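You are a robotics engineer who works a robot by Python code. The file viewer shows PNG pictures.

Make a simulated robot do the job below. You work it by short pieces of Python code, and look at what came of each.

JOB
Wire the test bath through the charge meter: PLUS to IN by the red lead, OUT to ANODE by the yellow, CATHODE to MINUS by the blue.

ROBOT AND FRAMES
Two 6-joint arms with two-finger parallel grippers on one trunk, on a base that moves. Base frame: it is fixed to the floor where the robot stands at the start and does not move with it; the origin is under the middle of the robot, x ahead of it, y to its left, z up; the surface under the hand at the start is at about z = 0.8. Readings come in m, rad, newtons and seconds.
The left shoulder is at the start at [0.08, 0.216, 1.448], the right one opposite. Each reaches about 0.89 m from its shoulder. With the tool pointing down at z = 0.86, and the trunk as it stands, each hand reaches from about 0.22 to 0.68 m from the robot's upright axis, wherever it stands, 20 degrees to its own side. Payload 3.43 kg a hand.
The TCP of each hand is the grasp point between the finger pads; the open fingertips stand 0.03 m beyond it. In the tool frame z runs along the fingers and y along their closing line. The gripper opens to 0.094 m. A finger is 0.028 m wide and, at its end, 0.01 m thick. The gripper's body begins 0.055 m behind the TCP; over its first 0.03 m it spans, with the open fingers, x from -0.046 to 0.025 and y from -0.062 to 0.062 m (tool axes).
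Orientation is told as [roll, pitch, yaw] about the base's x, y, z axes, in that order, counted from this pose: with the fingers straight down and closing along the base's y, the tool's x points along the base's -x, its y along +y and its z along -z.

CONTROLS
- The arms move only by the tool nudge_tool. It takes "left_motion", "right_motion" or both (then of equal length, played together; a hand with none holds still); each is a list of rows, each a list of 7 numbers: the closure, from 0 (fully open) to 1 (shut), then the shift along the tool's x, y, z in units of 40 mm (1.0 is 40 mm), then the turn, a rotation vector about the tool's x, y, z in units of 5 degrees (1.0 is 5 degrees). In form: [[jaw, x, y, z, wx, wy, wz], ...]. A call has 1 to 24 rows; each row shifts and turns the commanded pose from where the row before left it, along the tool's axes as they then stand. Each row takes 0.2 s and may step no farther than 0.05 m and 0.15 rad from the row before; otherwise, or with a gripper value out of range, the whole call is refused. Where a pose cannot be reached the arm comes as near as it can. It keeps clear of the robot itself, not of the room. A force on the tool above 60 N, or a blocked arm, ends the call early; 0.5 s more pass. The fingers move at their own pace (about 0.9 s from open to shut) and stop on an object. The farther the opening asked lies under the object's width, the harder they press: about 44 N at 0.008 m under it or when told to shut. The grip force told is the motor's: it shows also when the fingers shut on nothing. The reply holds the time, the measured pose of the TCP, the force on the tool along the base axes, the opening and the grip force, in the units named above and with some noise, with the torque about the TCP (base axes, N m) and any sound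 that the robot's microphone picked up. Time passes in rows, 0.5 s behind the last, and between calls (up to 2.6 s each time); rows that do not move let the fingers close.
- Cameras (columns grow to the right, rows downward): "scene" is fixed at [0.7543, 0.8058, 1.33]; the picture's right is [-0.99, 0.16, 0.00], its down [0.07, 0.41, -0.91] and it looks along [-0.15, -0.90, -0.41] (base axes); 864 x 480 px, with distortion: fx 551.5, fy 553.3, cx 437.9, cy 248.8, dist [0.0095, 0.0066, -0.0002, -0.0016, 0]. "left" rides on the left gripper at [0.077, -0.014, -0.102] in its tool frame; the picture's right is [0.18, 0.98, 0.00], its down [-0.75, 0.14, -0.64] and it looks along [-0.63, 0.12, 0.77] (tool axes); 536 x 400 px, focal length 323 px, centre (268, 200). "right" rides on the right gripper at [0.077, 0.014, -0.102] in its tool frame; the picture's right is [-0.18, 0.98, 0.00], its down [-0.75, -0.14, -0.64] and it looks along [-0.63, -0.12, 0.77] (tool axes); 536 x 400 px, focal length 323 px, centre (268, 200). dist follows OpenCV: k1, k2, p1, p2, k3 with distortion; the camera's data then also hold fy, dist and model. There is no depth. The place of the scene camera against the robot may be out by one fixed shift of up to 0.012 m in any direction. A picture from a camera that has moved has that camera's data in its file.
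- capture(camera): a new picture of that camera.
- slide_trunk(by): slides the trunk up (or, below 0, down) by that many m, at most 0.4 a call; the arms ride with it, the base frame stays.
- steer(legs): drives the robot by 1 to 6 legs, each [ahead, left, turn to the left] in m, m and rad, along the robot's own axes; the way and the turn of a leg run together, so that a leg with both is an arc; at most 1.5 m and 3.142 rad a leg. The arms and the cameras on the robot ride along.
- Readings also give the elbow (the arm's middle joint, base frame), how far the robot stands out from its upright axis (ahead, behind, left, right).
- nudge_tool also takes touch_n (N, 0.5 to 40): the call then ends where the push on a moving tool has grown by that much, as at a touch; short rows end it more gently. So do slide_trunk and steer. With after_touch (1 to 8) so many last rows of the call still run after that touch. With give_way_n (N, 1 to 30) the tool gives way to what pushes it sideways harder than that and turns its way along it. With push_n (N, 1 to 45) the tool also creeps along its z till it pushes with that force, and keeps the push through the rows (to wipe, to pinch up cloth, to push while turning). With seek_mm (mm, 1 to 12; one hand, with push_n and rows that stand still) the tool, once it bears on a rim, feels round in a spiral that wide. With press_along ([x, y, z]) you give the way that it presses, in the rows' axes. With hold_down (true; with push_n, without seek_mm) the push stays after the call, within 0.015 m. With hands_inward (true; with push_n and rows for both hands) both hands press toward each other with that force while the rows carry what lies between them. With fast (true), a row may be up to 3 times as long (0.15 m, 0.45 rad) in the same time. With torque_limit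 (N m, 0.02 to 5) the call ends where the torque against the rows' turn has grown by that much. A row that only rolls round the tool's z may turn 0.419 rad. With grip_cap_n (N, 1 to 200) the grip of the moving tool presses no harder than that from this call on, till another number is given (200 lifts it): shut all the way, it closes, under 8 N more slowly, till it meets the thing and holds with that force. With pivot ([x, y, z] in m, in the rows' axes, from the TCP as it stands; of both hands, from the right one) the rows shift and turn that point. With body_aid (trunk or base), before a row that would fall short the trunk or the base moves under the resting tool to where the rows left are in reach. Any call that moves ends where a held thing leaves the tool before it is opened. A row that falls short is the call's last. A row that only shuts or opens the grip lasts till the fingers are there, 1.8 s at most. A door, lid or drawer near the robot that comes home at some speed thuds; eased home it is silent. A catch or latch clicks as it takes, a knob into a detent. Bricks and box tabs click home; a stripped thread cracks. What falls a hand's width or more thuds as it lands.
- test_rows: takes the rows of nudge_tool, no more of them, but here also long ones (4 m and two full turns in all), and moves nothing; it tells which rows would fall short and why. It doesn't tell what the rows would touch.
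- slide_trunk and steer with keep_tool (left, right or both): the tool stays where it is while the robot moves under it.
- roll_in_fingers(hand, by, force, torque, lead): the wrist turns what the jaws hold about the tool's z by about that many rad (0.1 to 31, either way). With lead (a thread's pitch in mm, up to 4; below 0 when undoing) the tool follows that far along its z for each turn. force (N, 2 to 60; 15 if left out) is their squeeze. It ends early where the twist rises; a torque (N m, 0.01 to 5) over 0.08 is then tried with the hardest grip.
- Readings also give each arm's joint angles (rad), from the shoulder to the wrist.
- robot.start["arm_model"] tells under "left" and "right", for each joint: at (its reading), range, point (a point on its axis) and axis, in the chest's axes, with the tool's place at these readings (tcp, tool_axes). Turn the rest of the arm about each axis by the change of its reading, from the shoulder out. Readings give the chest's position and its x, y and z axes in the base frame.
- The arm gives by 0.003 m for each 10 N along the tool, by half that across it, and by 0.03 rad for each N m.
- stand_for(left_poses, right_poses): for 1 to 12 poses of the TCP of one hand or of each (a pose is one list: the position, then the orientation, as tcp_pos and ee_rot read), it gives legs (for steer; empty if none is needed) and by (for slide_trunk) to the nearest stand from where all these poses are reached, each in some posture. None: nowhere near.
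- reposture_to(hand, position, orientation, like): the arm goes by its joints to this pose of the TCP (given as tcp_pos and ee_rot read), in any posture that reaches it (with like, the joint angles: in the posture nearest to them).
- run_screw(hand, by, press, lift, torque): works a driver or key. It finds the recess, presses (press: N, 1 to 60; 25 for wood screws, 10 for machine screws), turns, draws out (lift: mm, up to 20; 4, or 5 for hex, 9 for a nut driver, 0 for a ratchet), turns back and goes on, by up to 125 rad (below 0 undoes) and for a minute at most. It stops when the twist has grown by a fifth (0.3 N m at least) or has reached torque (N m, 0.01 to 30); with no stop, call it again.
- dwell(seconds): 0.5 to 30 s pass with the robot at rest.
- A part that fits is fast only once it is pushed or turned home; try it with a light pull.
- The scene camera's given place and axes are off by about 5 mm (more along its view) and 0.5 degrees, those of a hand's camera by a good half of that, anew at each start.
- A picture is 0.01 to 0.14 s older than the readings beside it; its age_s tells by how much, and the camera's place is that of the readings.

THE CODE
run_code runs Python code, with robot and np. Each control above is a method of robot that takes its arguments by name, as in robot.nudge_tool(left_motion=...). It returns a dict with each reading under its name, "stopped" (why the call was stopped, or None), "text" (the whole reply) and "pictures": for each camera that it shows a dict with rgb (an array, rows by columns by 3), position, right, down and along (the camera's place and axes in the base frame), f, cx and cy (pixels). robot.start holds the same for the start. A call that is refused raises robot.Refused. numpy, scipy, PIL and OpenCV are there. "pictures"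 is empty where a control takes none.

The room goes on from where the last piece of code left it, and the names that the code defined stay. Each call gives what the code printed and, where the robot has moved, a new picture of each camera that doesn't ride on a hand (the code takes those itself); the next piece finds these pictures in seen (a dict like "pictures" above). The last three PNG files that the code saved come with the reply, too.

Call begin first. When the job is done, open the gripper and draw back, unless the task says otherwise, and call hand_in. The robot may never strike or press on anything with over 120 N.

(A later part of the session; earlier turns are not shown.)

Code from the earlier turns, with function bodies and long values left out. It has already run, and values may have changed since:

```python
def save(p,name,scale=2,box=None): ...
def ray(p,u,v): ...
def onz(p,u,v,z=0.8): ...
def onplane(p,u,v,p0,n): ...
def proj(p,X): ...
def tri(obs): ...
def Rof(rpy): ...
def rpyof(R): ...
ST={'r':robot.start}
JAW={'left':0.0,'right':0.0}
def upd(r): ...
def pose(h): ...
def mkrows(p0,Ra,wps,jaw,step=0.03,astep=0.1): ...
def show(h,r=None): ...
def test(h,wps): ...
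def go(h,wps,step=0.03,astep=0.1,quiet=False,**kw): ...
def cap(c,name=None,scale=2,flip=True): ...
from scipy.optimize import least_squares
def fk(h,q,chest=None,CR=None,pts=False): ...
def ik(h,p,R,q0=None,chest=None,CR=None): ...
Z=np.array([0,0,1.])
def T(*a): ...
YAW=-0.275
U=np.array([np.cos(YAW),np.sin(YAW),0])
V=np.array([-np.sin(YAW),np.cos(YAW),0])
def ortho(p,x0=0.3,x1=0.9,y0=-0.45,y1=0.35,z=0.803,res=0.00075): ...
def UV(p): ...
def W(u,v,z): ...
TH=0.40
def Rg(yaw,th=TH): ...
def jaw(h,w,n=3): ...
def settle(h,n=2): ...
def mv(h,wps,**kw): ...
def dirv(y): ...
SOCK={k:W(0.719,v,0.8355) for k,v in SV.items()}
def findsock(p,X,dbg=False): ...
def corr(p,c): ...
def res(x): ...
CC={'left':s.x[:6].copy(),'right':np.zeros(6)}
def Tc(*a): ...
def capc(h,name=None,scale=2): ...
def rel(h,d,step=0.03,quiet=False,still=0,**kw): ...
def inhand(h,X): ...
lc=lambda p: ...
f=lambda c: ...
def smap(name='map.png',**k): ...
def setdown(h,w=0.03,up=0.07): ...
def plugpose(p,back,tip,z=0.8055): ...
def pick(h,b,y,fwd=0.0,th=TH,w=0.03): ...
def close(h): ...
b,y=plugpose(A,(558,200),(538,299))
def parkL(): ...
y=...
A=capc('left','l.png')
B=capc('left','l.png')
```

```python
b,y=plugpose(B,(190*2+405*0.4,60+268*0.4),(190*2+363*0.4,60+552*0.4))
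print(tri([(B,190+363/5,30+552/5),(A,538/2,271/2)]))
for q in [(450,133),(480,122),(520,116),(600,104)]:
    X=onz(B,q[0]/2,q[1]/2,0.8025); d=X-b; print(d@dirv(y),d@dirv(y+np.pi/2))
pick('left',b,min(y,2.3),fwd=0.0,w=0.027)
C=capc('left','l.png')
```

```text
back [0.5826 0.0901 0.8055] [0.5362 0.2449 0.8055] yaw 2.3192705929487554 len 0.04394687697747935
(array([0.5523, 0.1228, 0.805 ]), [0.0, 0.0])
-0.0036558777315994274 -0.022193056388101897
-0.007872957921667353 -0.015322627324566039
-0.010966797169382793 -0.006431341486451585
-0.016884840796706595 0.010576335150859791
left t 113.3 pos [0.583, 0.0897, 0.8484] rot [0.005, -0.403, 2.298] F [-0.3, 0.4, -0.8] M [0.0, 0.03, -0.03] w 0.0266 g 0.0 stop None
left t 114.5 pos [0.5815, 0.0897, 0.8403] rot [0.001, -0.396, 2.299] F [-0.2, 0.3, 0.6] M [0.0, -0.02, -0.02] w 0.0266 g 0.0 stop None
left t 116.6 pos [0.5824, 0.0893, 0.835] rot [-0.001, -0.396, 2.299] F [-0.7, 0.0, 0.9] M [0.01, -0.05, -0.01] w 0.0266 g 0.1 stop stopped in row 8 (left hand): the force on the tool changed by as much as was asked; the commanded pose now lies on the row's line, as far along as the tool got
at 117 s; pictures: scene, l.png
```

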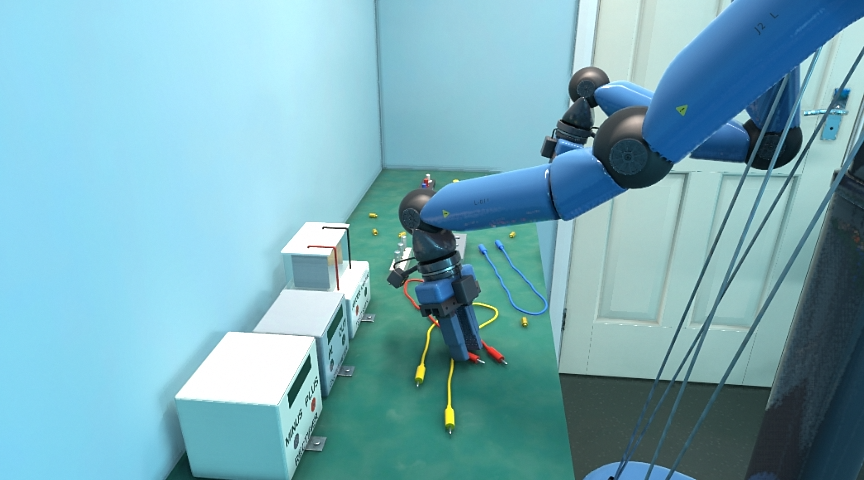

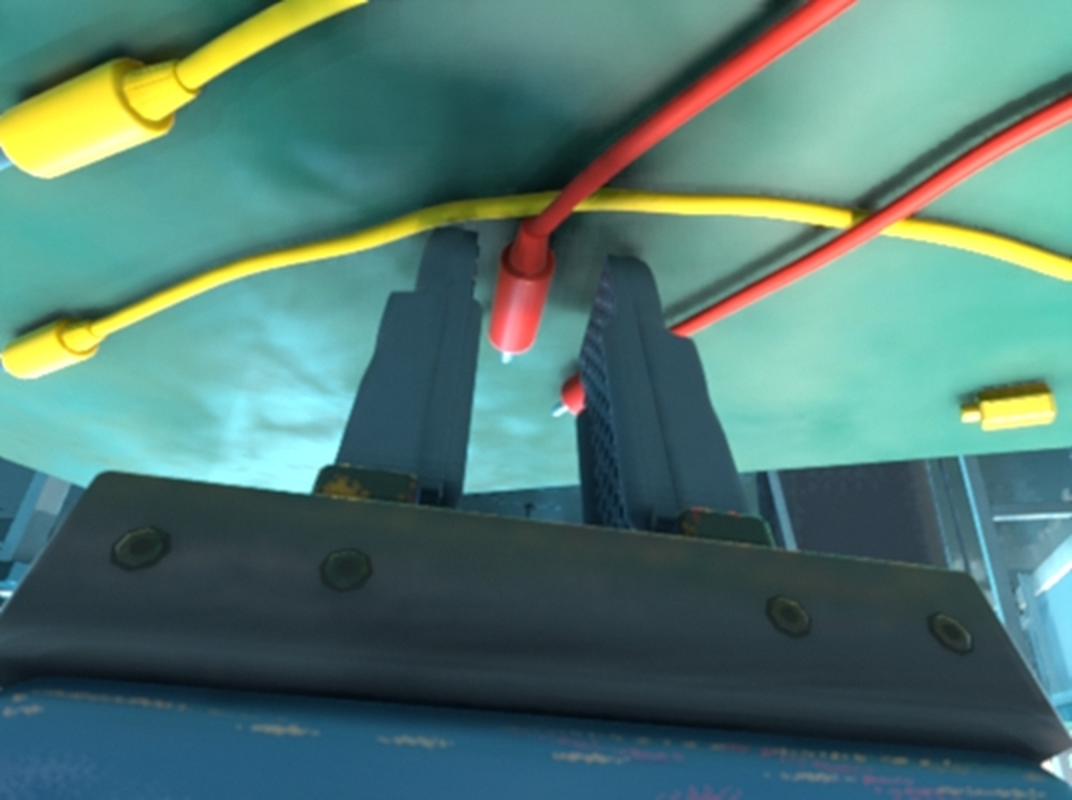

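```python
b2_,y2_=plugpose(C,(527,262),(506,361))
print(inhand('left',b2_))
print('brass',onz(B,966/2,324/2,0.805),onz(C,963/2,415/2,0.805))
print('r2tip',onz(B,573/2,340/2,0.805),onz(C,554/2,414/2,0.805))
print('y2 back',onz(B,141/2,272/2,0.805),onz(C,78/2,338/2,0.805))
print('ref', inhand('left',onz(C,542/2,264/2,0.805)))
print(ST['r']['text'])
save(C,'z.png',6,(190,80,340,200))
```

```text
back [0.5841 0.0907 0.8055] [0.5376 0.2459 0.8055] yaw 2.323792274676027 len 0.042734603236835915
[-0.0001 -0.0022 -0.0295]
brass [0.4575 0.0272 0.805 ] [0.4592 0.0279 0.805 ]
r2tip [0.5185 0.1311 0.805 ] [0.5212 0.1308 0.805 ]
y2 back [0.6267 0.2187 0.805 ] [0.6292 0.2183 0.805 ]
ref [ 0.0003  0.0011 -0.03  ]
time_s: 116.6
left_tcp_pos: [0.5824, 0.0893, 0.835]
left_ee_rot: [-0.001, -0.396, 2.299]
left_force: [-0.7, 0.0, 0.9]
left_moment: [0.01, -0.05, -0.01]
left_width: 0.0266
left_grasp_force: 0.1
left_joint angles: [-0.37, 0.55, 0.0, 0.707, -0.079, -1.644, 2.95]
left_elbow: [0.3996, 0.204, 1.1563]
right_tcp_pos: [0.3334, -0.2111, 0.9702]
right_ee_rot: [-0.001, -0.249, -0.268]
right_force: [1.2, -0.2, 0.3]
right_moment: [0.0, -0.02, 0.01]
right_width: 0.0941
right_grasp_force: 0.1
right_joint angles: [0.323, -0.382, 0.0, 2.292, 0.077, -1.67, -0.309]
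right_elbow: [0.0268, -0.0243, 1.0983]
left joints allow a turn about the tool's z of: [5.934, 0.0]
trunk travel left (down, up): [-0.779, 0.061]
robot x, y, heading: [0.0896, 0.1507, -0.27]
stands out: [0.62, 0.381, 0.379, 0.357]
chest position: [0.0904, 0.1495, 1.4483]
chest axes: [[0.9634, -0.268, -0.0001], [0.268, 0.9634, 0.0], [0.0001, 0.0, 1.0]]
stopped in row 8 (left hand): the force on the tool changed by as much as was asked; the commanded pose now lies on the row's line, as far along as the tool got
at 117 s; pictures: z.png
```

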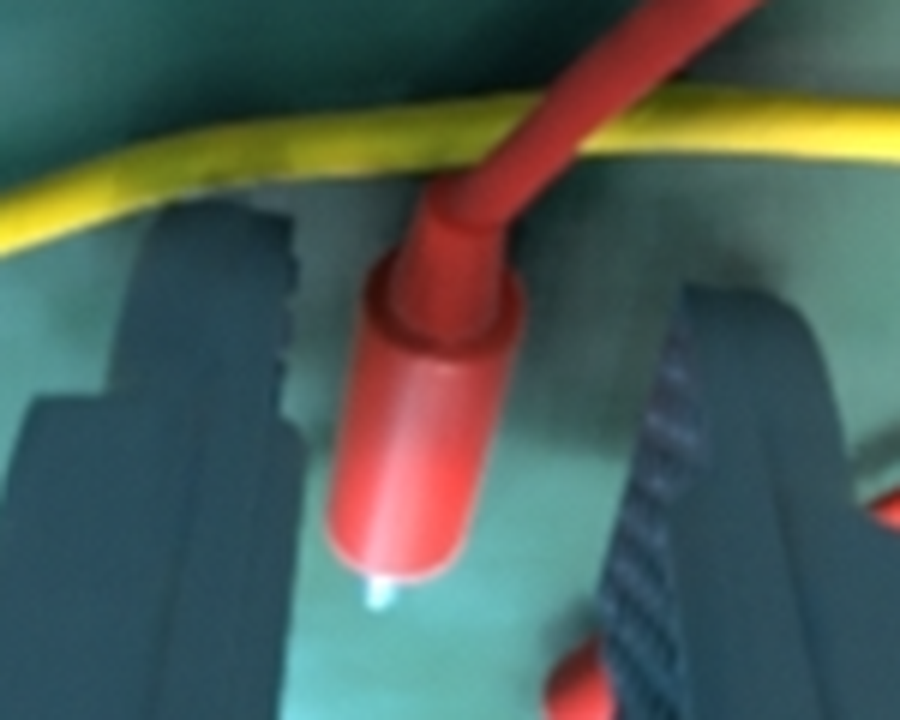

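```python
yy=2.3
rel('left',[0,0,0.002],quiet=True)
rel('left',-0.003*dirv(yy+np.pi/2)+0.0005*dirv(yy),quiet=True)
rel('left',[0,0,-0.006],step=0.0007,touch_n=3)
C=capc('left'); save(C,'z.png',5,(190,80,340,200))
close('left')
C2=capc('left'); save(C2,'z2.png',5,(190,80,340,200))
```

```text
left t 118.9 pos [0.5848, 0.0901, 0.837] rot [-0.001, -0.396, 2.299] F [-0.2, -0.3, 1.6] M [0.01, -0.01, 0.04] w 0.0266 g 0.1 stop stopped in row 4 (left hand): the force on the tool changed by as much as was asked; the commanded pose now lies on the row's line, as far along as the tool got
left t 120.5 pos [0.5849, 0.09, 0.8368] rot [-0.001, -0.396, 2.299] F [0.1, -0.1, 0.2] M [0.01, -0.01, -0.01] w 0.0104 g 43.8 stop None
at 121 s; pictures: scene, z.png, z2.png
```

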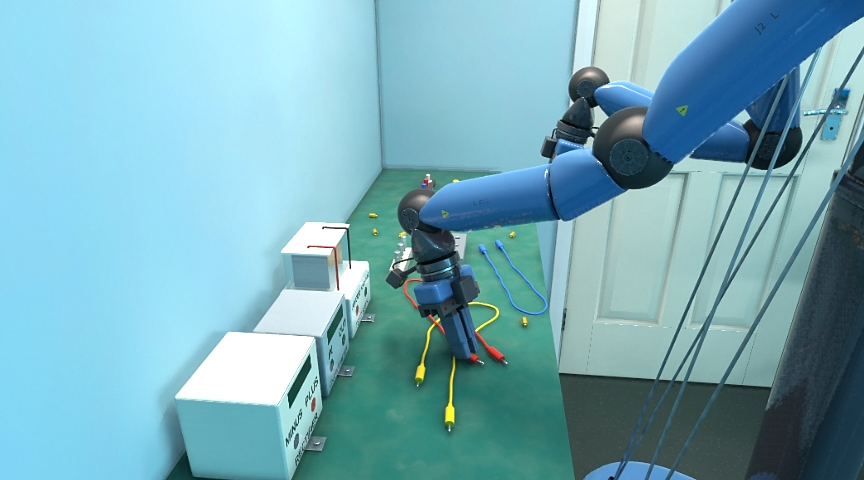

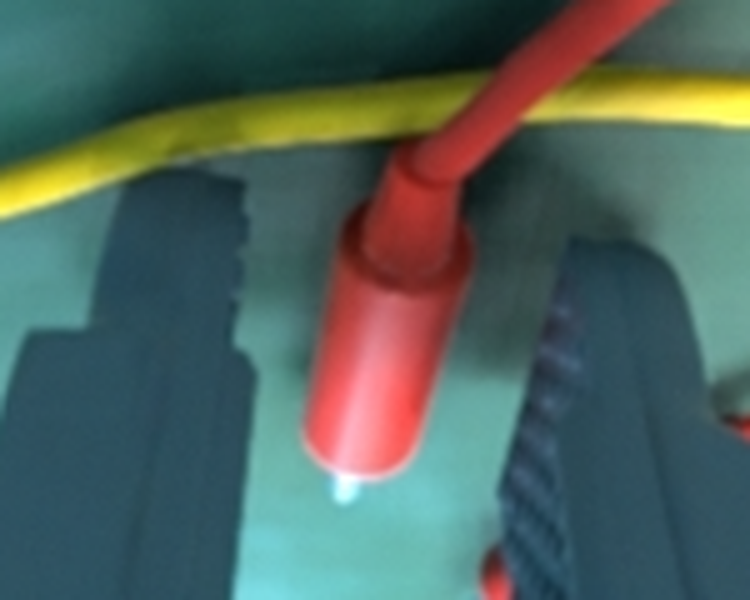

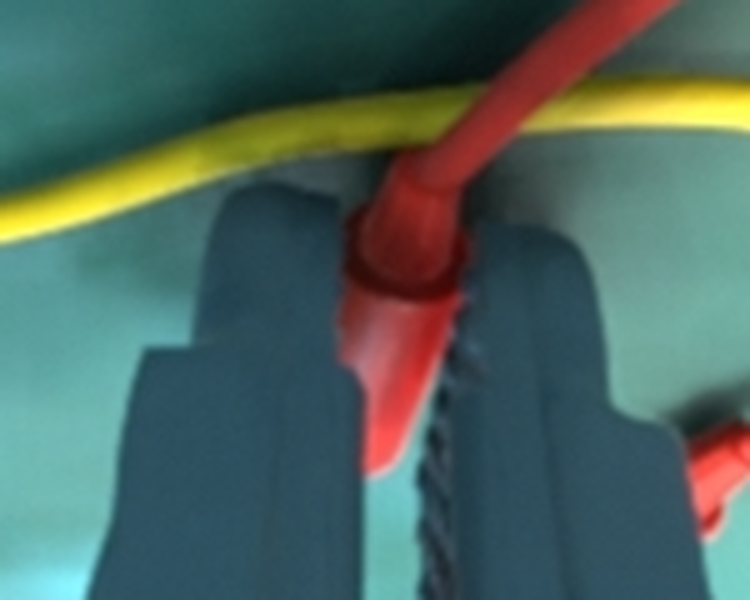

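```python
jaw('left',0.018,n=3)
rel('left',0.001*dirv(yy),quiet=True)
r=rel('left',[0,0,-0.007],step=0.0007,touch_n=3)
C=capc('left'); save(C,'z.png',5,(190,80,340,200))
```

```text
left t 121.7 pos [0.5849, 0.0898, 0.8367] rot [-0.001, -0.396, 2.299] F [-0.5, -0.2, -0.1] M [0.0, 0.0, 0.03] w 0.0176 g 0.1 stop None
left t 123.9 pos [0.5833, 0.0925, 0.8347] rot [-0.002, -0.398, 2.3] F [-0.9, 0.2, 1.5] M [0.01, 0.0, 0.02] w 0.0176 g 0.0 stop stopped in row 7 (left hand): the force on the tool changed by as much as was asked; the commanded pose now lies on the row's line, as far along as the tool got
at 124 s; pictures: scene, z.png
```

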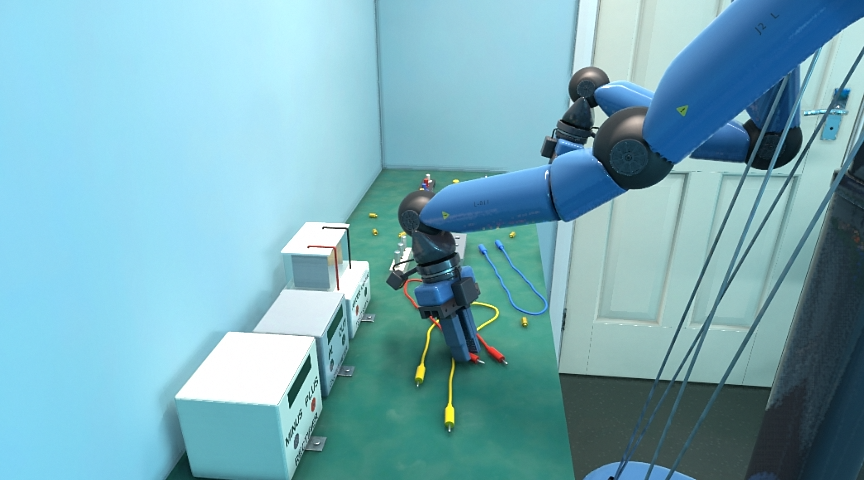

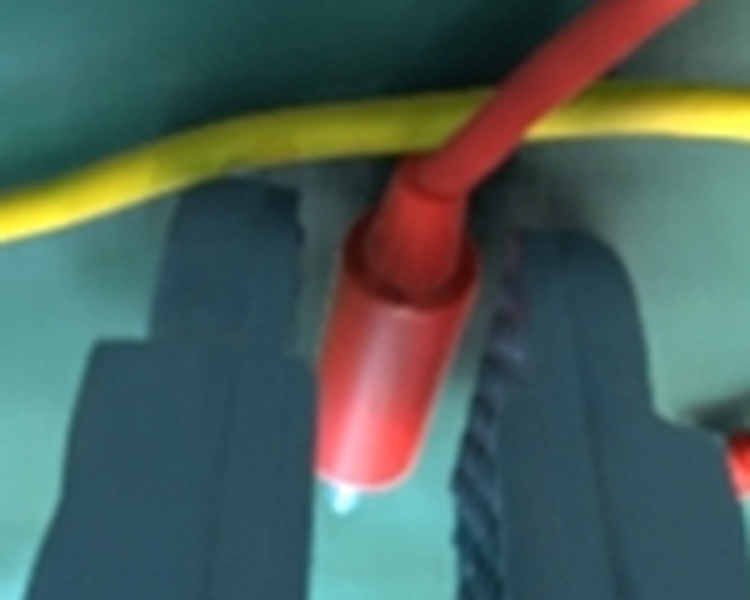

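```python
close('left')
rel('left',[0,0,0.012],step=0.004,still=1)
C2=capc('left'); save(C2,'z.png',3,(150,40,400,220))
r=mv('left',[(W(0.545,0.24,0.885),Rg(2.1)),(W(0.59,0.26,0.90),Rg(1.5)),(W(0.64,0.30,0.90),Rg(1.0))],step=0.012,astep=0.07)
C2=capc('left','l.png')
```

```text
left t 125.4 pos [0.5834, 0.0924, 0.8346] rot [-0.002, -0.398, 2.299] F [0.1, -0.6, 0.6] M [0.0, 0.02, 0.0] w 0.011 g 44.2 stop None
left t 126.5 pos [0.5851, 0.0926, 0.847] rot [-0.002, -0.398, 2.299] F [0.2, 0.1, -0.5] M [0.01, 0.0, 0.01] w 0.011 g 44.1 stop None
left t 131.6 pos [0.6965, 0.1151, 0.898] rot [0.004, -0.405, 1.003] F [0.2, 0.0, -0.3] M [-0.02, 0.0, 0.0] w 0.011 g 43.8 stop None
at 132 s; pictures: scene, z.png, l.png
```

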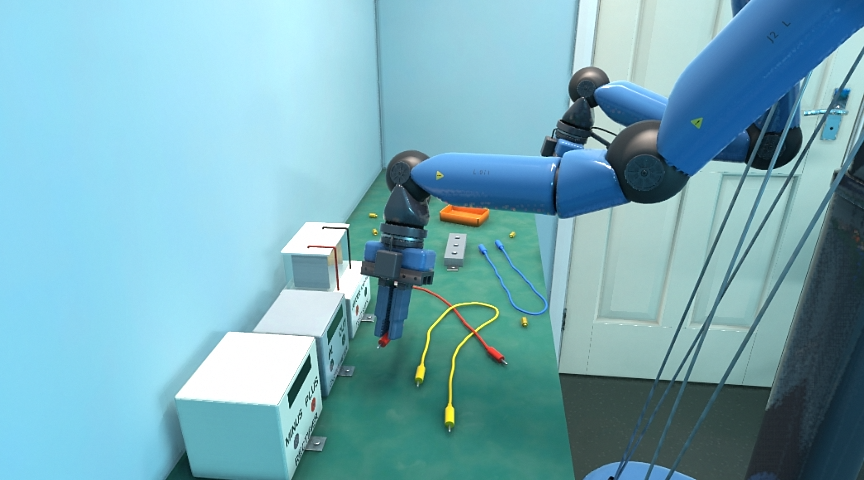

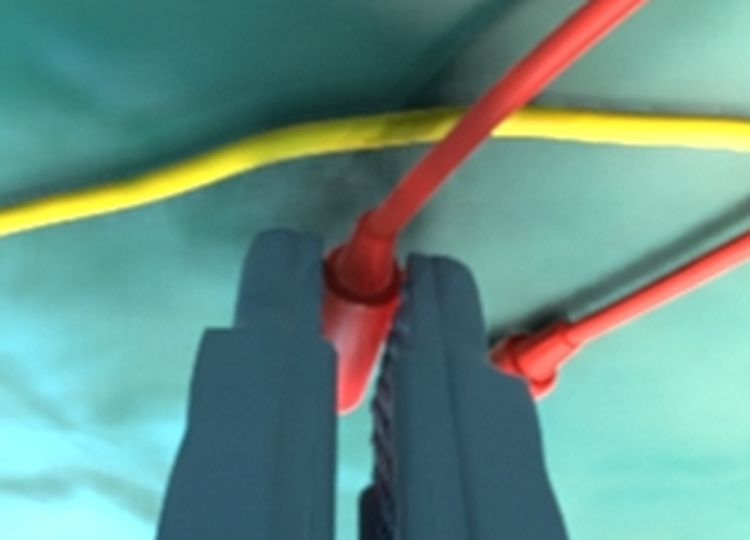

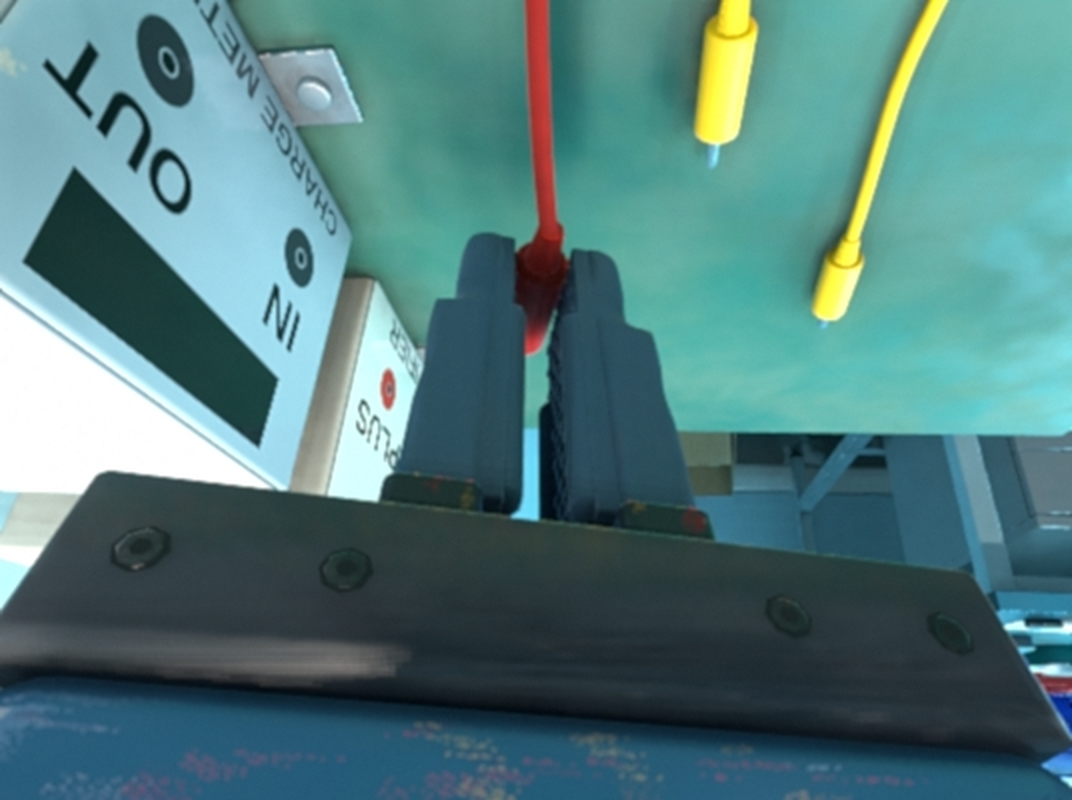

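```python
r=mv('left',[(W(0.665,0.36,0.895),Rg(0.5)),(W(0.665,0.4226,0.885),Rg(YAW))],step=0.012,astep=0.07)
r=mv('left',[(W(0.665,0.4226,0.8635),Rg(YAW))],step=0.006)
upd(robot.dwell(seconds=1)); show('left'); print(UV(pose('left')[0]))
C=capc('left','l.png')
S=corr(cap('scene'),CC['scene']); save(S,'s.png',6,(280,330,440,460))
```

```text
left t 136.6 pos [0.7555, 0.2265, 0.8857] rot [-0.003, -0.405, -0.28] F [0.1, -0.4, 0.4] M [0.01, 0.04, 0.01] w 0.011 g 44.3 stop None
left t 138.6 pos [0.7558, 0.2268, 0.8646] rot [-0.005, -0.396, -0.269] F [-0.3, 0.3, -0.4] M [0.02, -0.01, 0.01] w 0.011 g 43.9 stop None
left t 139.7 pos [0.7558, 0.2268, 0.8645] rot [-0.005, -0.396, -0.269] F [-0.6, -0.7, 0.0] M [0.0, -0.02, 0.01] w 0.011 g 44.1 stop None
[0.6658 0.4235 0.8645]
at 141 s; pictures: scene, l.png, s.png
```

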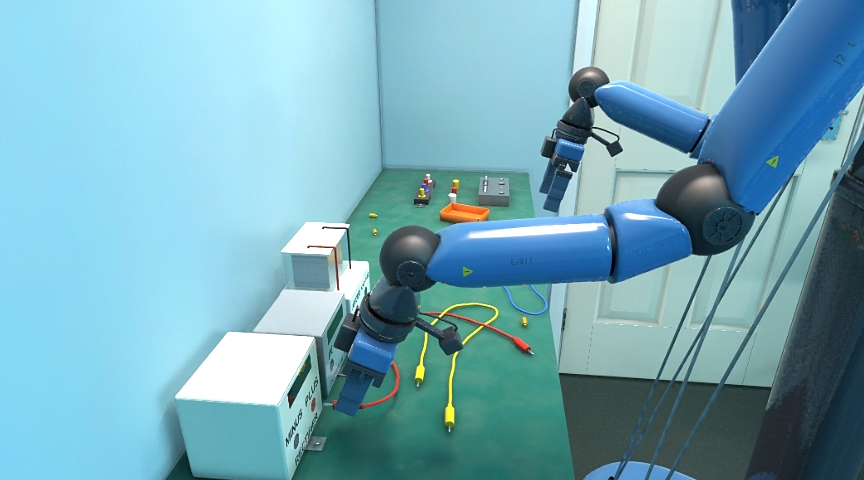

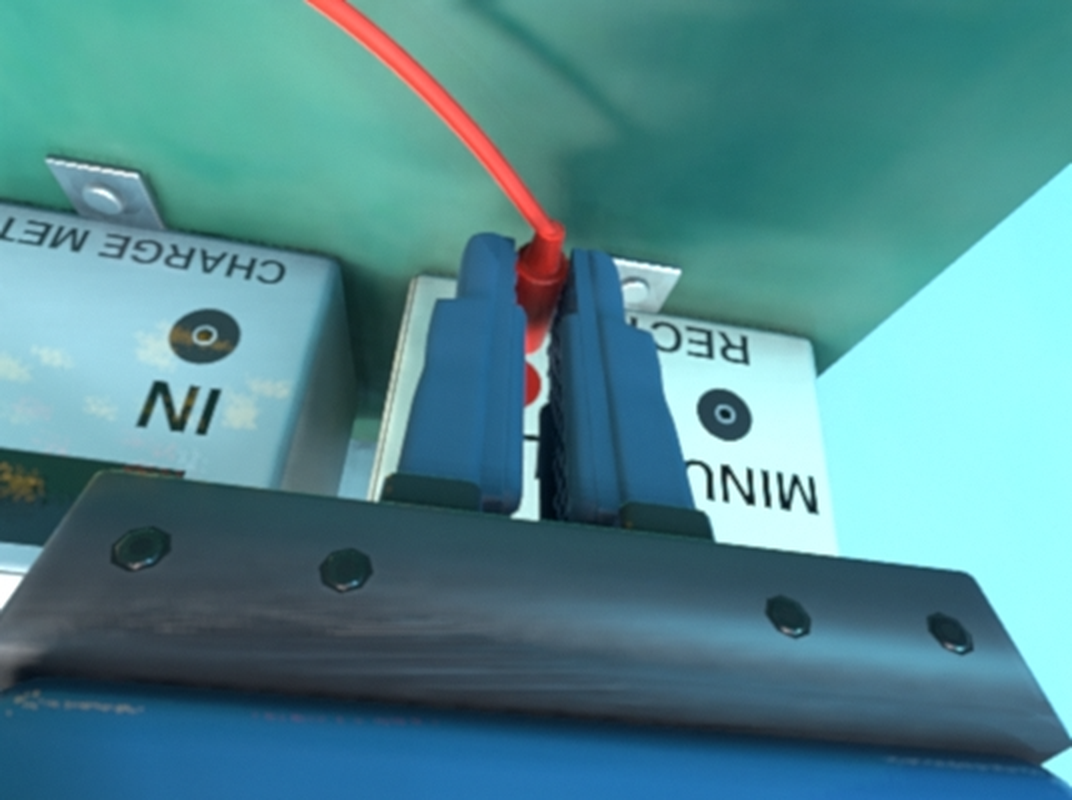

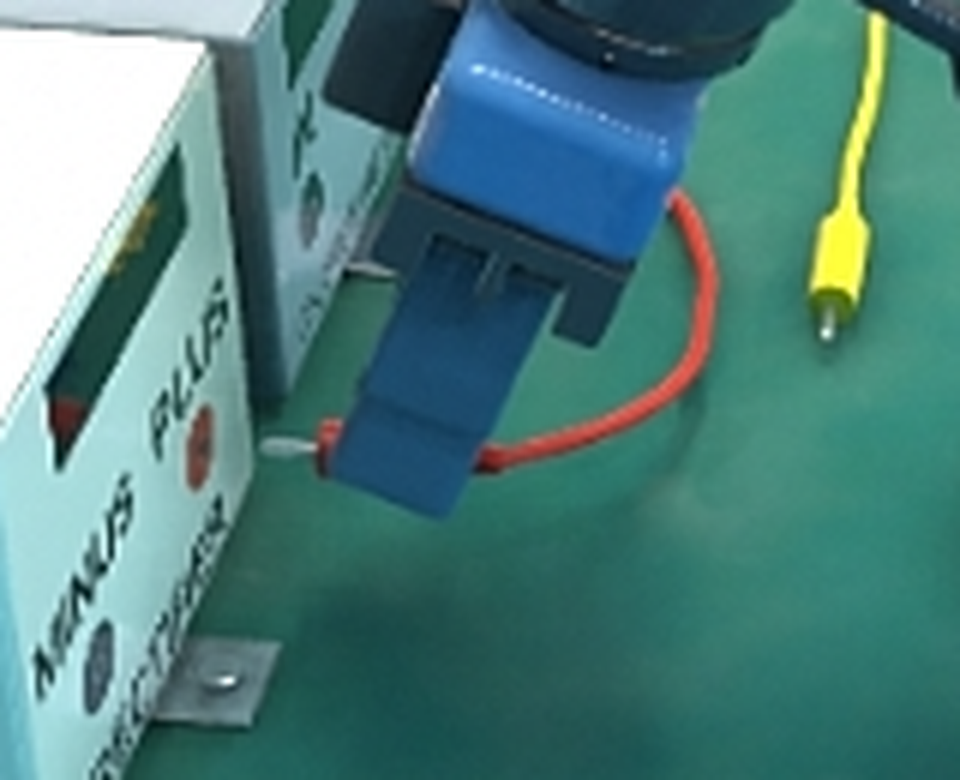

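```python
for k in SOCK:
    uv=UV(SOCK[k]); SOCK[k]=W(0.7212,uv[1],0.835)
def poserr(p):
    ob=[(k,findsock(p,X)) for k,X in SOCK.items()]; ob=[(k,q) for k,q in ob if q is not None]
    f=lambda d:np.r_[np.concatenate([proj(p,SOCK[k]+W(*d))-q for k,q in ob])/0.4,d/0.002]
    s=least_squares(f,np.zeros(3),x_scale=0.001); print('sockets seen',[k for k,q in ob],'apparent shift UVZ',s.x,'res',np.round(s.fun[:-3]*0.4,1))
    return W(*s.x)
d=poserr(C)
p,R=pose('left')
for zz in (-0.028,-0.029,-0.030):
    X=onz(C,541/2,262/2,p[2]+zz); print(zz,'back',UV(X),'socket',UV(SOCK['PLUS']+d))
off=proj(S,SOCK['PLUS'])-np.array([280+200/6,330+447/6]); print('scene off',off)
for n,q in [('tip',(262,445)),('front',(322,448)),('relief',(500,459))]:
    X=onplane(S,280+q[0]/6+off[0],330+q[1]/6+off[1],SOCK['PLUS'],V); print(n,UV(X))
```

```text
sockets seen ['IN', 'MINUS'] apparent shift UVZ [ 0.0014 -0.0004  0.0002] res [-0.1  0.4  0.1 -0.5]
-0.028 back [0.6658 0.4203 0.8365] socket [0.7226 0.4221 0.8352]
-0.029 back [0.667  0.4204 0.8355] socket [0.7226 0.4221 0.8352]
-0.03 back [0.6682 0.4206 0.8345] socket [0.7226 0.4221 0.8352]
scene off [-0.1346  0.4889]
tip [0.7072 0.4226 0.8366]
front [0.6939 0.4226 0.8367]
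relief [0.6546 0.4226 0.8367]
at 141 s; pictures: none, as the robot has not moved
```

```python
rel('left',0.0017*V+0.009*U,step=0.004,still=2)
C=capc('left'); d=poserr(C)
X=onz(C,541/2,262/2,C['position'][2]-(0.8645-0.8355)-0.0640); print('back',UV(X),'socket',UV(SOCK['PLUS']+d), C['position'])
r=rel('left',0.016*U,step=0.0007,touch_n=4); print(UV(pose('left')[0])); print(r['text'][-400:])
S=corr(cap('scene'),CC['scene']); save(S,'s.png',8,(290,370,390,440))
```

```text
left t 141.9 pos [0.7636, 0.2262, 0.8641] rot [-0.005, -0.396, -0.269] F [0.2, 0.5, 0.0] M [0.03, -0.01, 0.03] w 0.011 g 44.1 stop None
sockets seen ['IN', 'MINUS'] apparent shift UVZ [ 0.0011 -0.0001 -0.0009] res [-0.1  0.3  0.1 -0.4]
back [0.678  0.4231 0.8313] socket [0.7223 0.4225 0.8341] [0.6558 0.2398 0.9243]
left t 145.9 pos [0.7717, 0.2224, 0.8636] rot [-0.005, -0.396, -0.269] F [-0.5, 0.3, 0.0] M [0.01, -0.01, 0.04] w 0.011 g 44.2 stop stopped in row 17 (left hand): the force on the tool changed by as much as was asked; the commanded pose now lies on the row's line, as far along as the tool got
[0.6823 0.4236 0.8636]
(down, up): [-0.779, 0.061]
robot x, y, heading: [0.0897, 0.1507, -0.27]
stands out: [0.662, 0.381, 0.379, 0.357]
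chest position: [0.0902, 0.1495, 1.4483]
chest axes: [[0.9634, -0.2681, 0.0001], [0.2681, 0.9634, 0.0], [-0.0001, 0.0, 1.0]]
stopped in row 17 (left hand): the force on the tool changed by as much as was asked; the commanded pose now lies on the row's line, as far along as the tool got
at 146 s; pictures: scene, s.png
```

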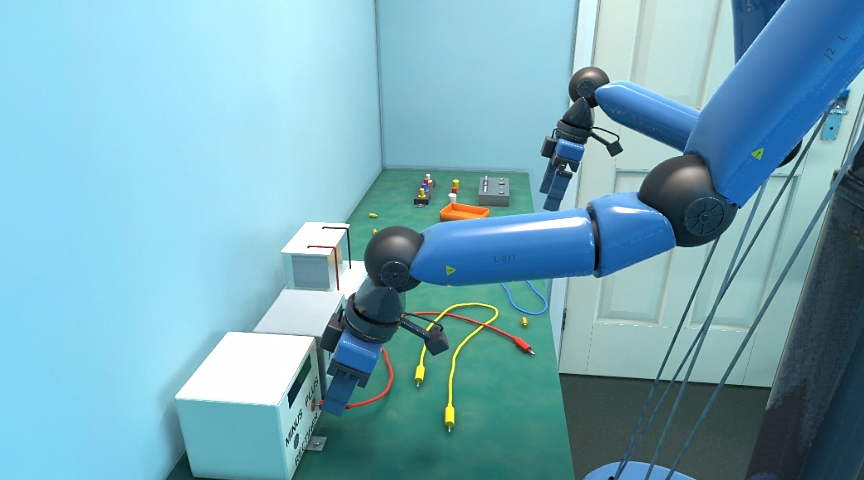

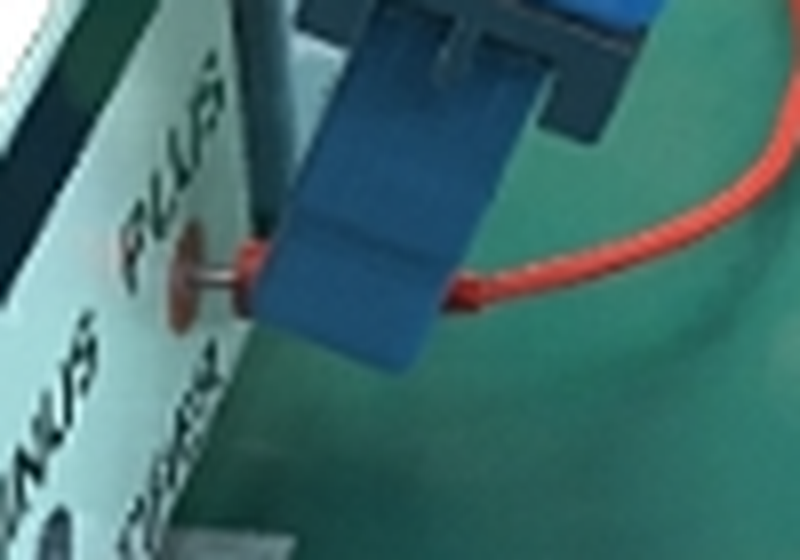

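```python
def FU(h): 
    r=ST['r']; return UV(np.array(r[h+'_force']))
for i in range(6):
    r=rel('left',0.002*U,step=0.0007,touch_n=15,quiet=True,still=2)
    print(UV(pose('left')[0]),FU('left'),r['left_moment'],r['stopped'],[l for l in r['text'].split('\n') if 'sound' in l or 'hear' in l or 'click' in l])
    if r['stopped'] or FU('left')[0]<-20: break
S=corr(cap('scene'),CC['scene']); save(S,'s.png',8,(290,370,390,440))
C=capc('left'); save(C,'z.png',3,(150,40,400,220))
```

```text
[0.6825 0.4237 0.8636] [-3.9855 -0.605   1.2   ] [0.02, 0.09, 0.02] None []
[0.6849 0.4236 0.8638] [-2.416   0.4613  1.3   ] [0.01, 0.03, 0.07] None []
[0.6868 0.4246 0.864 ] [-6.3672  1.9441  1.    ] [0.06, 0.07, 0.08] None []
[0.6872 0.4246 0.864 ] [-7.29    1.1642  2.9   ] [0.05, 0.13, 0.05] None []
[0.6883 0.4239 0.8643] [-10.9177   0.764    4.1   ] [0.1, 0.15, 0.03] None []
[0.6913 0.4235 0.8633] [-9.5088  3.1357  4.5   ] [0.09, 0.09, 0.08] None ['heard: snap']
at 153 s; pictures: scene, s.png, z.png
```

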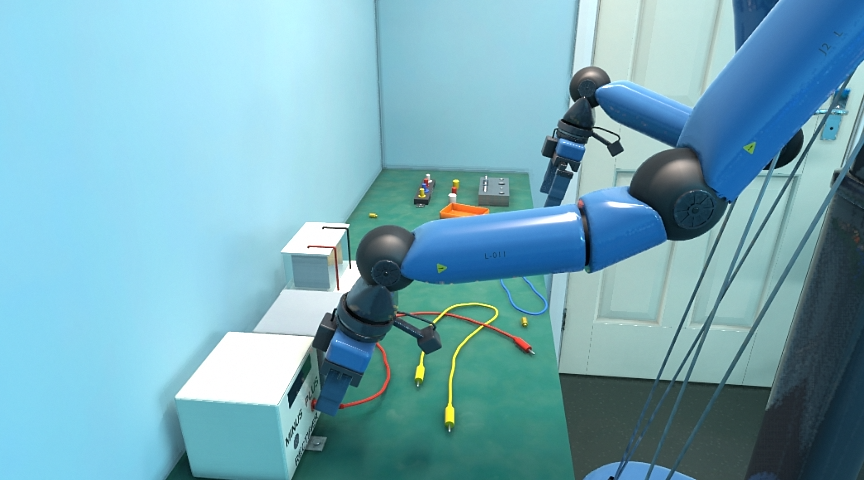

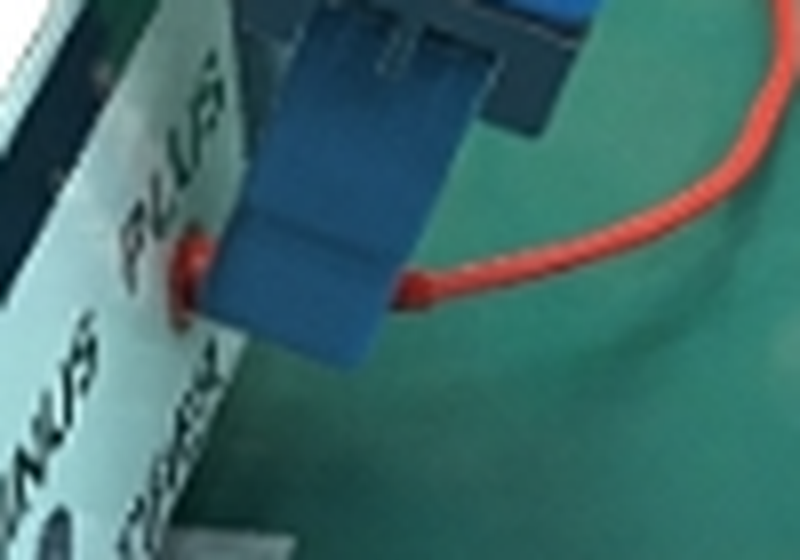

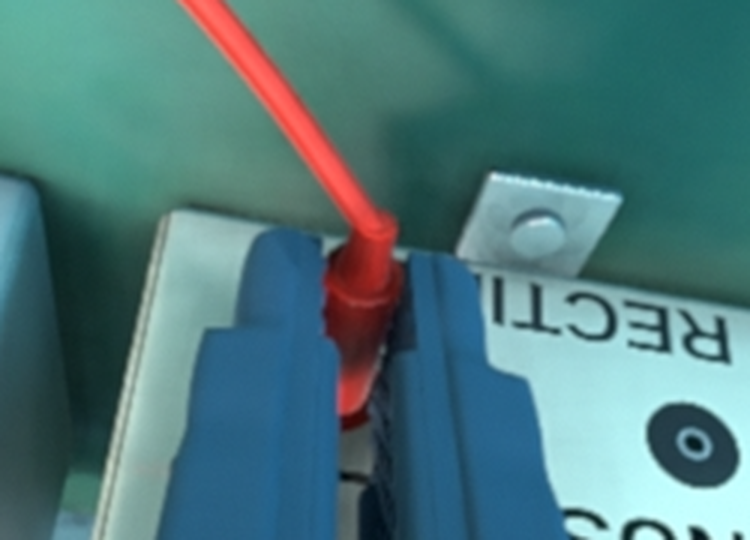

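```python
def heard(r): return [l for l in r['text'].split('\n') if 'heard' in l]
for i in range(4):
    r=rel('left',0.0015*U,step=0.0005,quiet=True,still=2)
    print(UV(pose('left')[0]),FU('left'),r['left_moment'],r['stopped'],heard(r))
    if r['stopped'] or FU('left')[0]<-17: break
for i in range(8):
    r=rel('left',-0.001*U,step=0.0005,quiet=True,still=3)
    print('back',UV(pose('left')[0]),FU('left'),heard(r))
    if FU('left')[0]>1.5: break
S=corr(cap('scene'),CC['scene']); save(S,'s.png',8,(290,370,390,440))
```

```text
[0.6926 0.4241 0.8622] [-8.6622  1.6082  4.2   ] [0.1, 0.1, 0.03] None []
[0.6927 0.4241 0.8622] [-10.6857   0.31     5.    ] [0.04, 0.1, 0.05] None []
[0.6928 0.4242 0.8623] [-12.0826   1.5783   3.2   ] [0.05, 0.19, 0.03] None []
[0.6928 0.4242 0.8622] [-16.5764   0.9338   3.9   ] [0.06, 0.3, -0.03] None []
back [0.6928 0.4242 0.8621] [-14.1308   1.1043   3.3   ] []
back [0.6928 0.4242 0.8621] [-11.6481   0.0384   3.7   ] []
back [0.6928 0.4242 0.862 ] [-10.7771   1.7388   3.3   ] []
back [0.6927 0.4241 0.8618] [-7.4973  0.794   4.6   ] []
back [0.6926 0.4241 0.8618] [-5.6935  2.1342  2.1   ] []
back [0.6925 0.4242 0.8618] [-5.0565 -0.4916  1.    ] []
back [0.6925 0.4241 0.8617] [-2.769   1.7124  0.    ] []
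back [0.6924 0.4242 0.8617] [-1.7843  0.4317  1.1   ] []
at 167 s; pictures: scene, s.png
```

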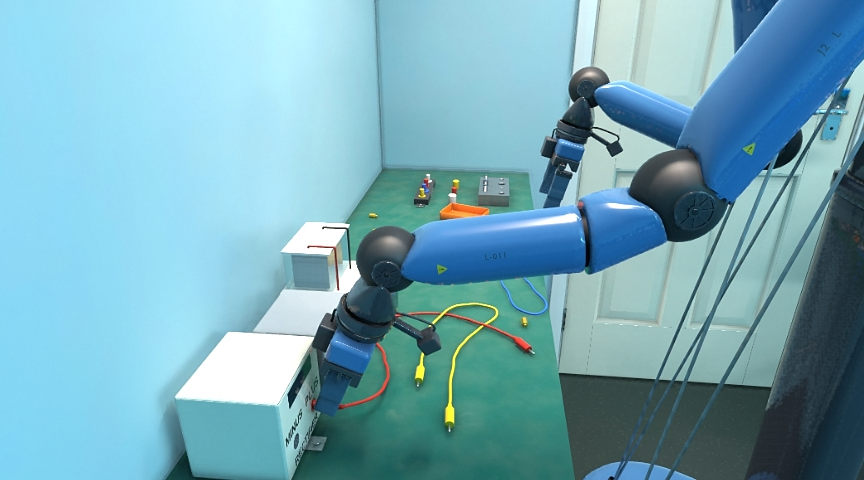

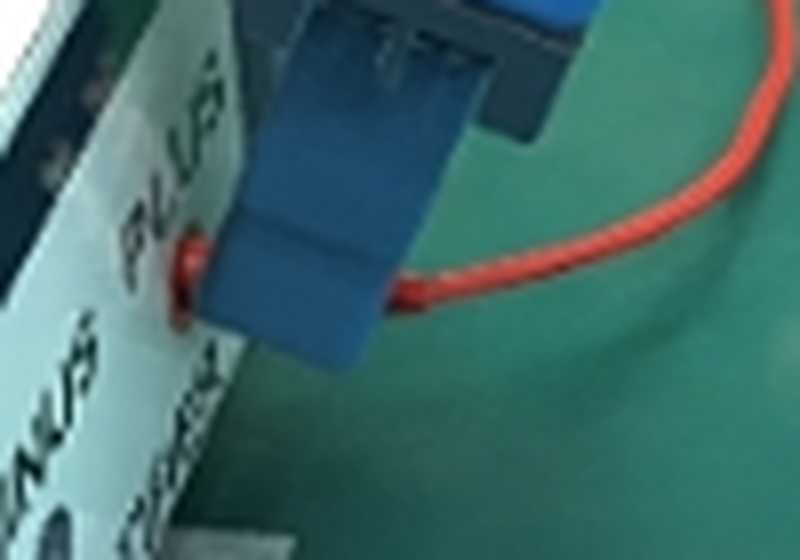

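```python
for i in range(4):
    r=rel('left',-0.001*U,step=0.0005,quiet=True,still=4)
    print('back',UV(pose('left')[0]),FU('left'),heard(r))
    if FU('left')[0]>2.2: break
r=rel('left',0.003*U,step=0.0005,quiet=True,still=3); print(UV(pose('left')[0]),FU('left'),heard(r))
jaw('left',0.032,n=4)
rel('left',-0.012*U+0.03*Z,step=0.008)
rel('left',-0.03*U+0.03*Z,step=0.015,still=3)
C=capc('left','l.png')
parkL(); smap()
```

```text
back [0.6926 0.4237 0.8632] [2.6652 0.1286 1.    ] []
[0.6927 0.4237 0.8633] [-2.4061 -0.6789  1.3   ] []
left t 171.8 pos [0.7834, 0.22, 0.8626] rot [-0.001, -0.397, -0.269] F [-0.3, -0.8, 1.2] M [0.02, 0.0, 0.01] w 0.032 g 0.0 stop None
left t 173.2 pos [0.7705, 0.2211, 0.8934] rot [-0.003, -0.399, -0.269] F [0.5, 0.2, -0.3] M [-0.01, 0.05, -0.04] w 0.032 g 0.1 stop None
left t 174.5 pos [0.7437, 0.2291, 0.923] rot [-0.003, -0.399, -0.269] F [-0.4, 0.5, -0.7] M [0.01, 0.0, -0.01] w 0.032 g 0.0 stop None
left t 177.4 pos [0.5107, 0.3462, 0.9604] rot [0.003, -0.306, -0.007] F [0.4, -0.3, 0.1] M [-0.01, 0.01, 0.0] w 0.032 g 0.1 stop None
  ERR [ 0.0019 -0.0025 -0.0004]
at 177 s; pictures: scene, l.png, map.png
```

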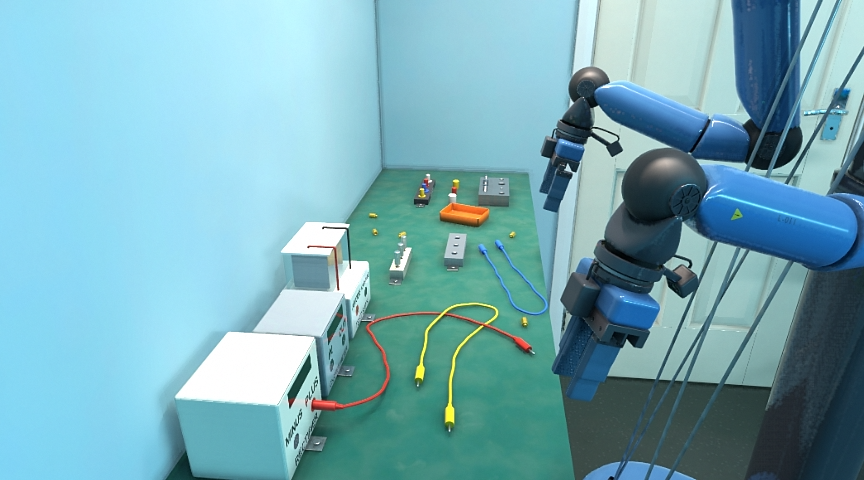

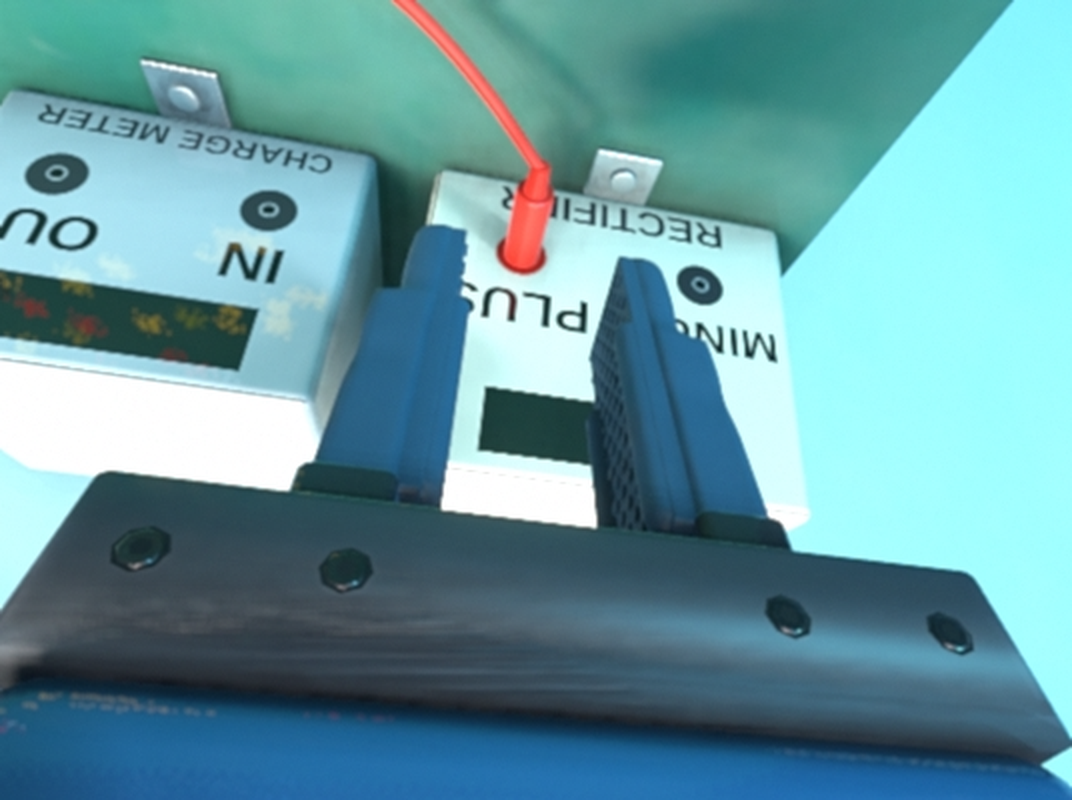

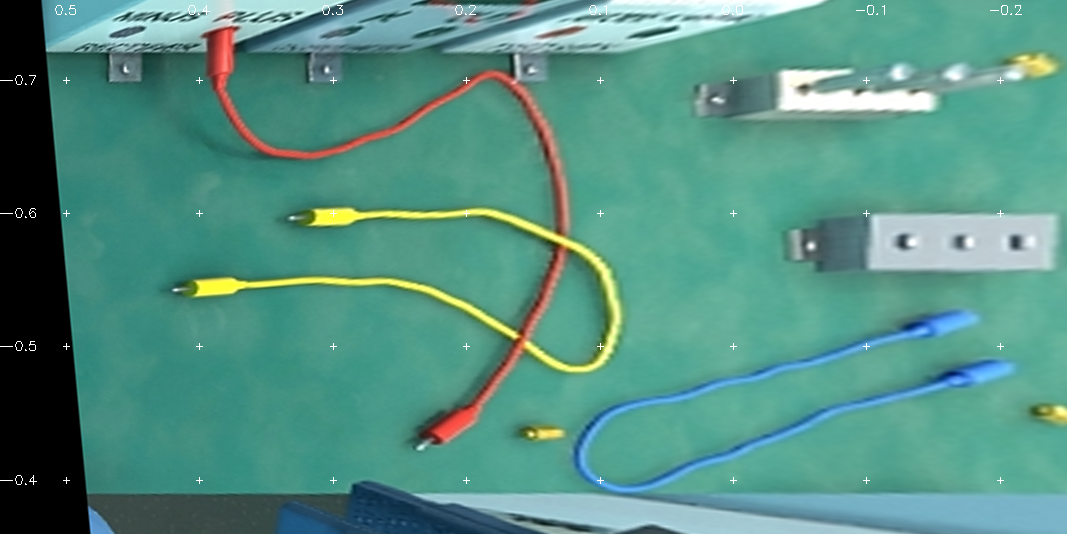

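```python
ch=np.array(ST['r']['chest position']); CR=np.array(ST['r']['chest axes']).T
for z in (1.49,1.448,1.40,1.36,1.33):
    c=np.array([ch[0],ch[1],z]); print('trunk',z)
    for h,n,p,R,q0 in [('right','y1',W(0.597,0.29,0.833),Rg(1.28),[0,0.3,0,1.3,0,-1.7,-1]),('right','y1hi',W(0.597,0.29,0.92),Rg(1.28),[0,0.3,0,1.3,0,-1.7,-1]),('right','hold',W(0.64,-0.06,0.93),Rg(YAW),[0,0.3,0,1.3,0,-1.7,0]),('right','OUT',W(0.70,0.2713,0.863),Rg(YAW),[0,0.3,0,1.3,0,-1.7,0]),
        ('left','r2',W(0.452,0.2,0.833),Rg(1.98),[0,0.3,0,1.3,0,-1.7,2.5]),('left','r2hi',W(0.452,0.2,0.885),Rg(1.98),[0,0.3,0,1.3,0,-1.7,2.5]),('left','IN',W(0.70,0.337,0.863),Rg(YAW),[0,0.3,0,1.3,0,-1.7,0])]:
        q,e=ik(h,p,R,q0,c,CR); print('  ',h,n,np.round(q,2),round(e,4))
```

```text
trunk 1.49
   right y1 [-0.51  0.74  0.    0.22  0.48 -0.75 -1.35] 0.0218
   right y1hi [-0.5   0.58  0.    0.79  0.37 -1.19 -1.16] 0.0
   right hold [ 0.04  0.22  0.    1.39  0.01 -1.21 -0.04] 0.0
   right OUT [-0.56  0.81  0.    0.22 -0.31 -0.61  0.77] 0.0419
   left r2 [-0.59  0.37  0.    0.85 -0.12 -1.6   2.86] 0.0
   left r2hi [-0.59  0.3   0.    1.14 -0.12 -1.81  2.83] 0.0
   left IN [-0.1   0.51  0.    0.72 -0.05 -0.83  0.12] 0.0
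trunk 1.448
   right y1 [-0.5   0.74  0.    0.32  0.44 -0.91 -1.3 ] 0.0
   right y1hi [-0.5   0.54  0.    1.    0.35 -1.35 -1.1 ] 0.0
   right hold [ 0.04  0.22  0.    1.52  0.01 -1.34 -0.03] 0.0
   right OUT [-0.56  0.86  0.    0.22 -0.3  -0.71  0.75] 0.02
   left r2 [-0.59  0.31  0.    1.09 -0.12 -1.78  2.83] 0.0
   left r2hi [-0.59  0.27  0.    1.31 -0.13 -1.96  2.81] 0.0
   left IN [-0.1   0.44  0.    0.98 -0.04 -1.02  0.11] 0.0
trunk 1.4
   right y1 [-0.5   0.57  0.    0.81  0.37 -1.21 -1.16] 0.0
   right y1hi [-0.5   0.53  0.    1.17  0.35 -1.5  -1.05] 0.0
   right hold [ 0.04  0.23  0.    1.65  0.01 -1.48 -0.03] 0.0
   right OUT [-0.57  0.85  0.    0.39 -0.27 -0.92  0.7 ] 0.0
   left r2 [-0.59  0.27  0.    1.29 -0.13 -1.94  2.81] 0.0
   left r2hi [-0.59  0.24  0.    1.47 -0.14 -2.01  2.79] 0.0233
   left IN [-0.1   0.41  0.    1.18 -0.04 -1.19  0.11] 0.0
trunk 1.36
   right y1 [-0.5   0.54  0.    1.01  0.35 -1.35 -1.1 ] 0.0
   right y1hi [-0.5   0.53  0.    1.28  0.35 -1.61 -1.01] 0.0
   right hold [ 0.04  0.26  0.    1.74  0.01 -1.6  -0.03] 0.0
   right OUT [-0.57  0.75  0.    0.73 -0.23 -1.14  0.63] 0.0
   left r2 [-0.59  0.25  0.    1.43 -0.14 -2.01  2.8 ] 0.0149
   left r2hi [-0.59  0.2   0.    1.62 -0.15 -2.01  2.77] 0.0499
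   left IN [-0.1   0.41  0.    1.31 -0.04 -1.32  0.1 ] 0.0
trunk 1.33
   right y1 [-0.5   0.53  0.    1.12  0.35 -1.45 -1.06] 0.0
   right y1hi [-0.5   0.55  0.    1.35  0.35 -1.69 -0.98] 0.0
   right hold [ 0.04  0.29  0.    1.8   0.01 -1.69 -0.03] 0.0
   right OUT [-0.57  0.72  0.    0.87 -0.22 -1.25  0.61] 0.0
   left r2 [-0.59  0.22  0.    1.53 -0.14 -2.01  2.78] 0.0355
   left r2hi [-0.59  0.17  0.    1.73 -0.16 -2.01  2.76] 0.0685
   left IN [-0.1   0.41  0.    1.39 -0.04 -1.41  0.1 ] 0.0
at 177 s; pictures: none, as the robot has not moved
```

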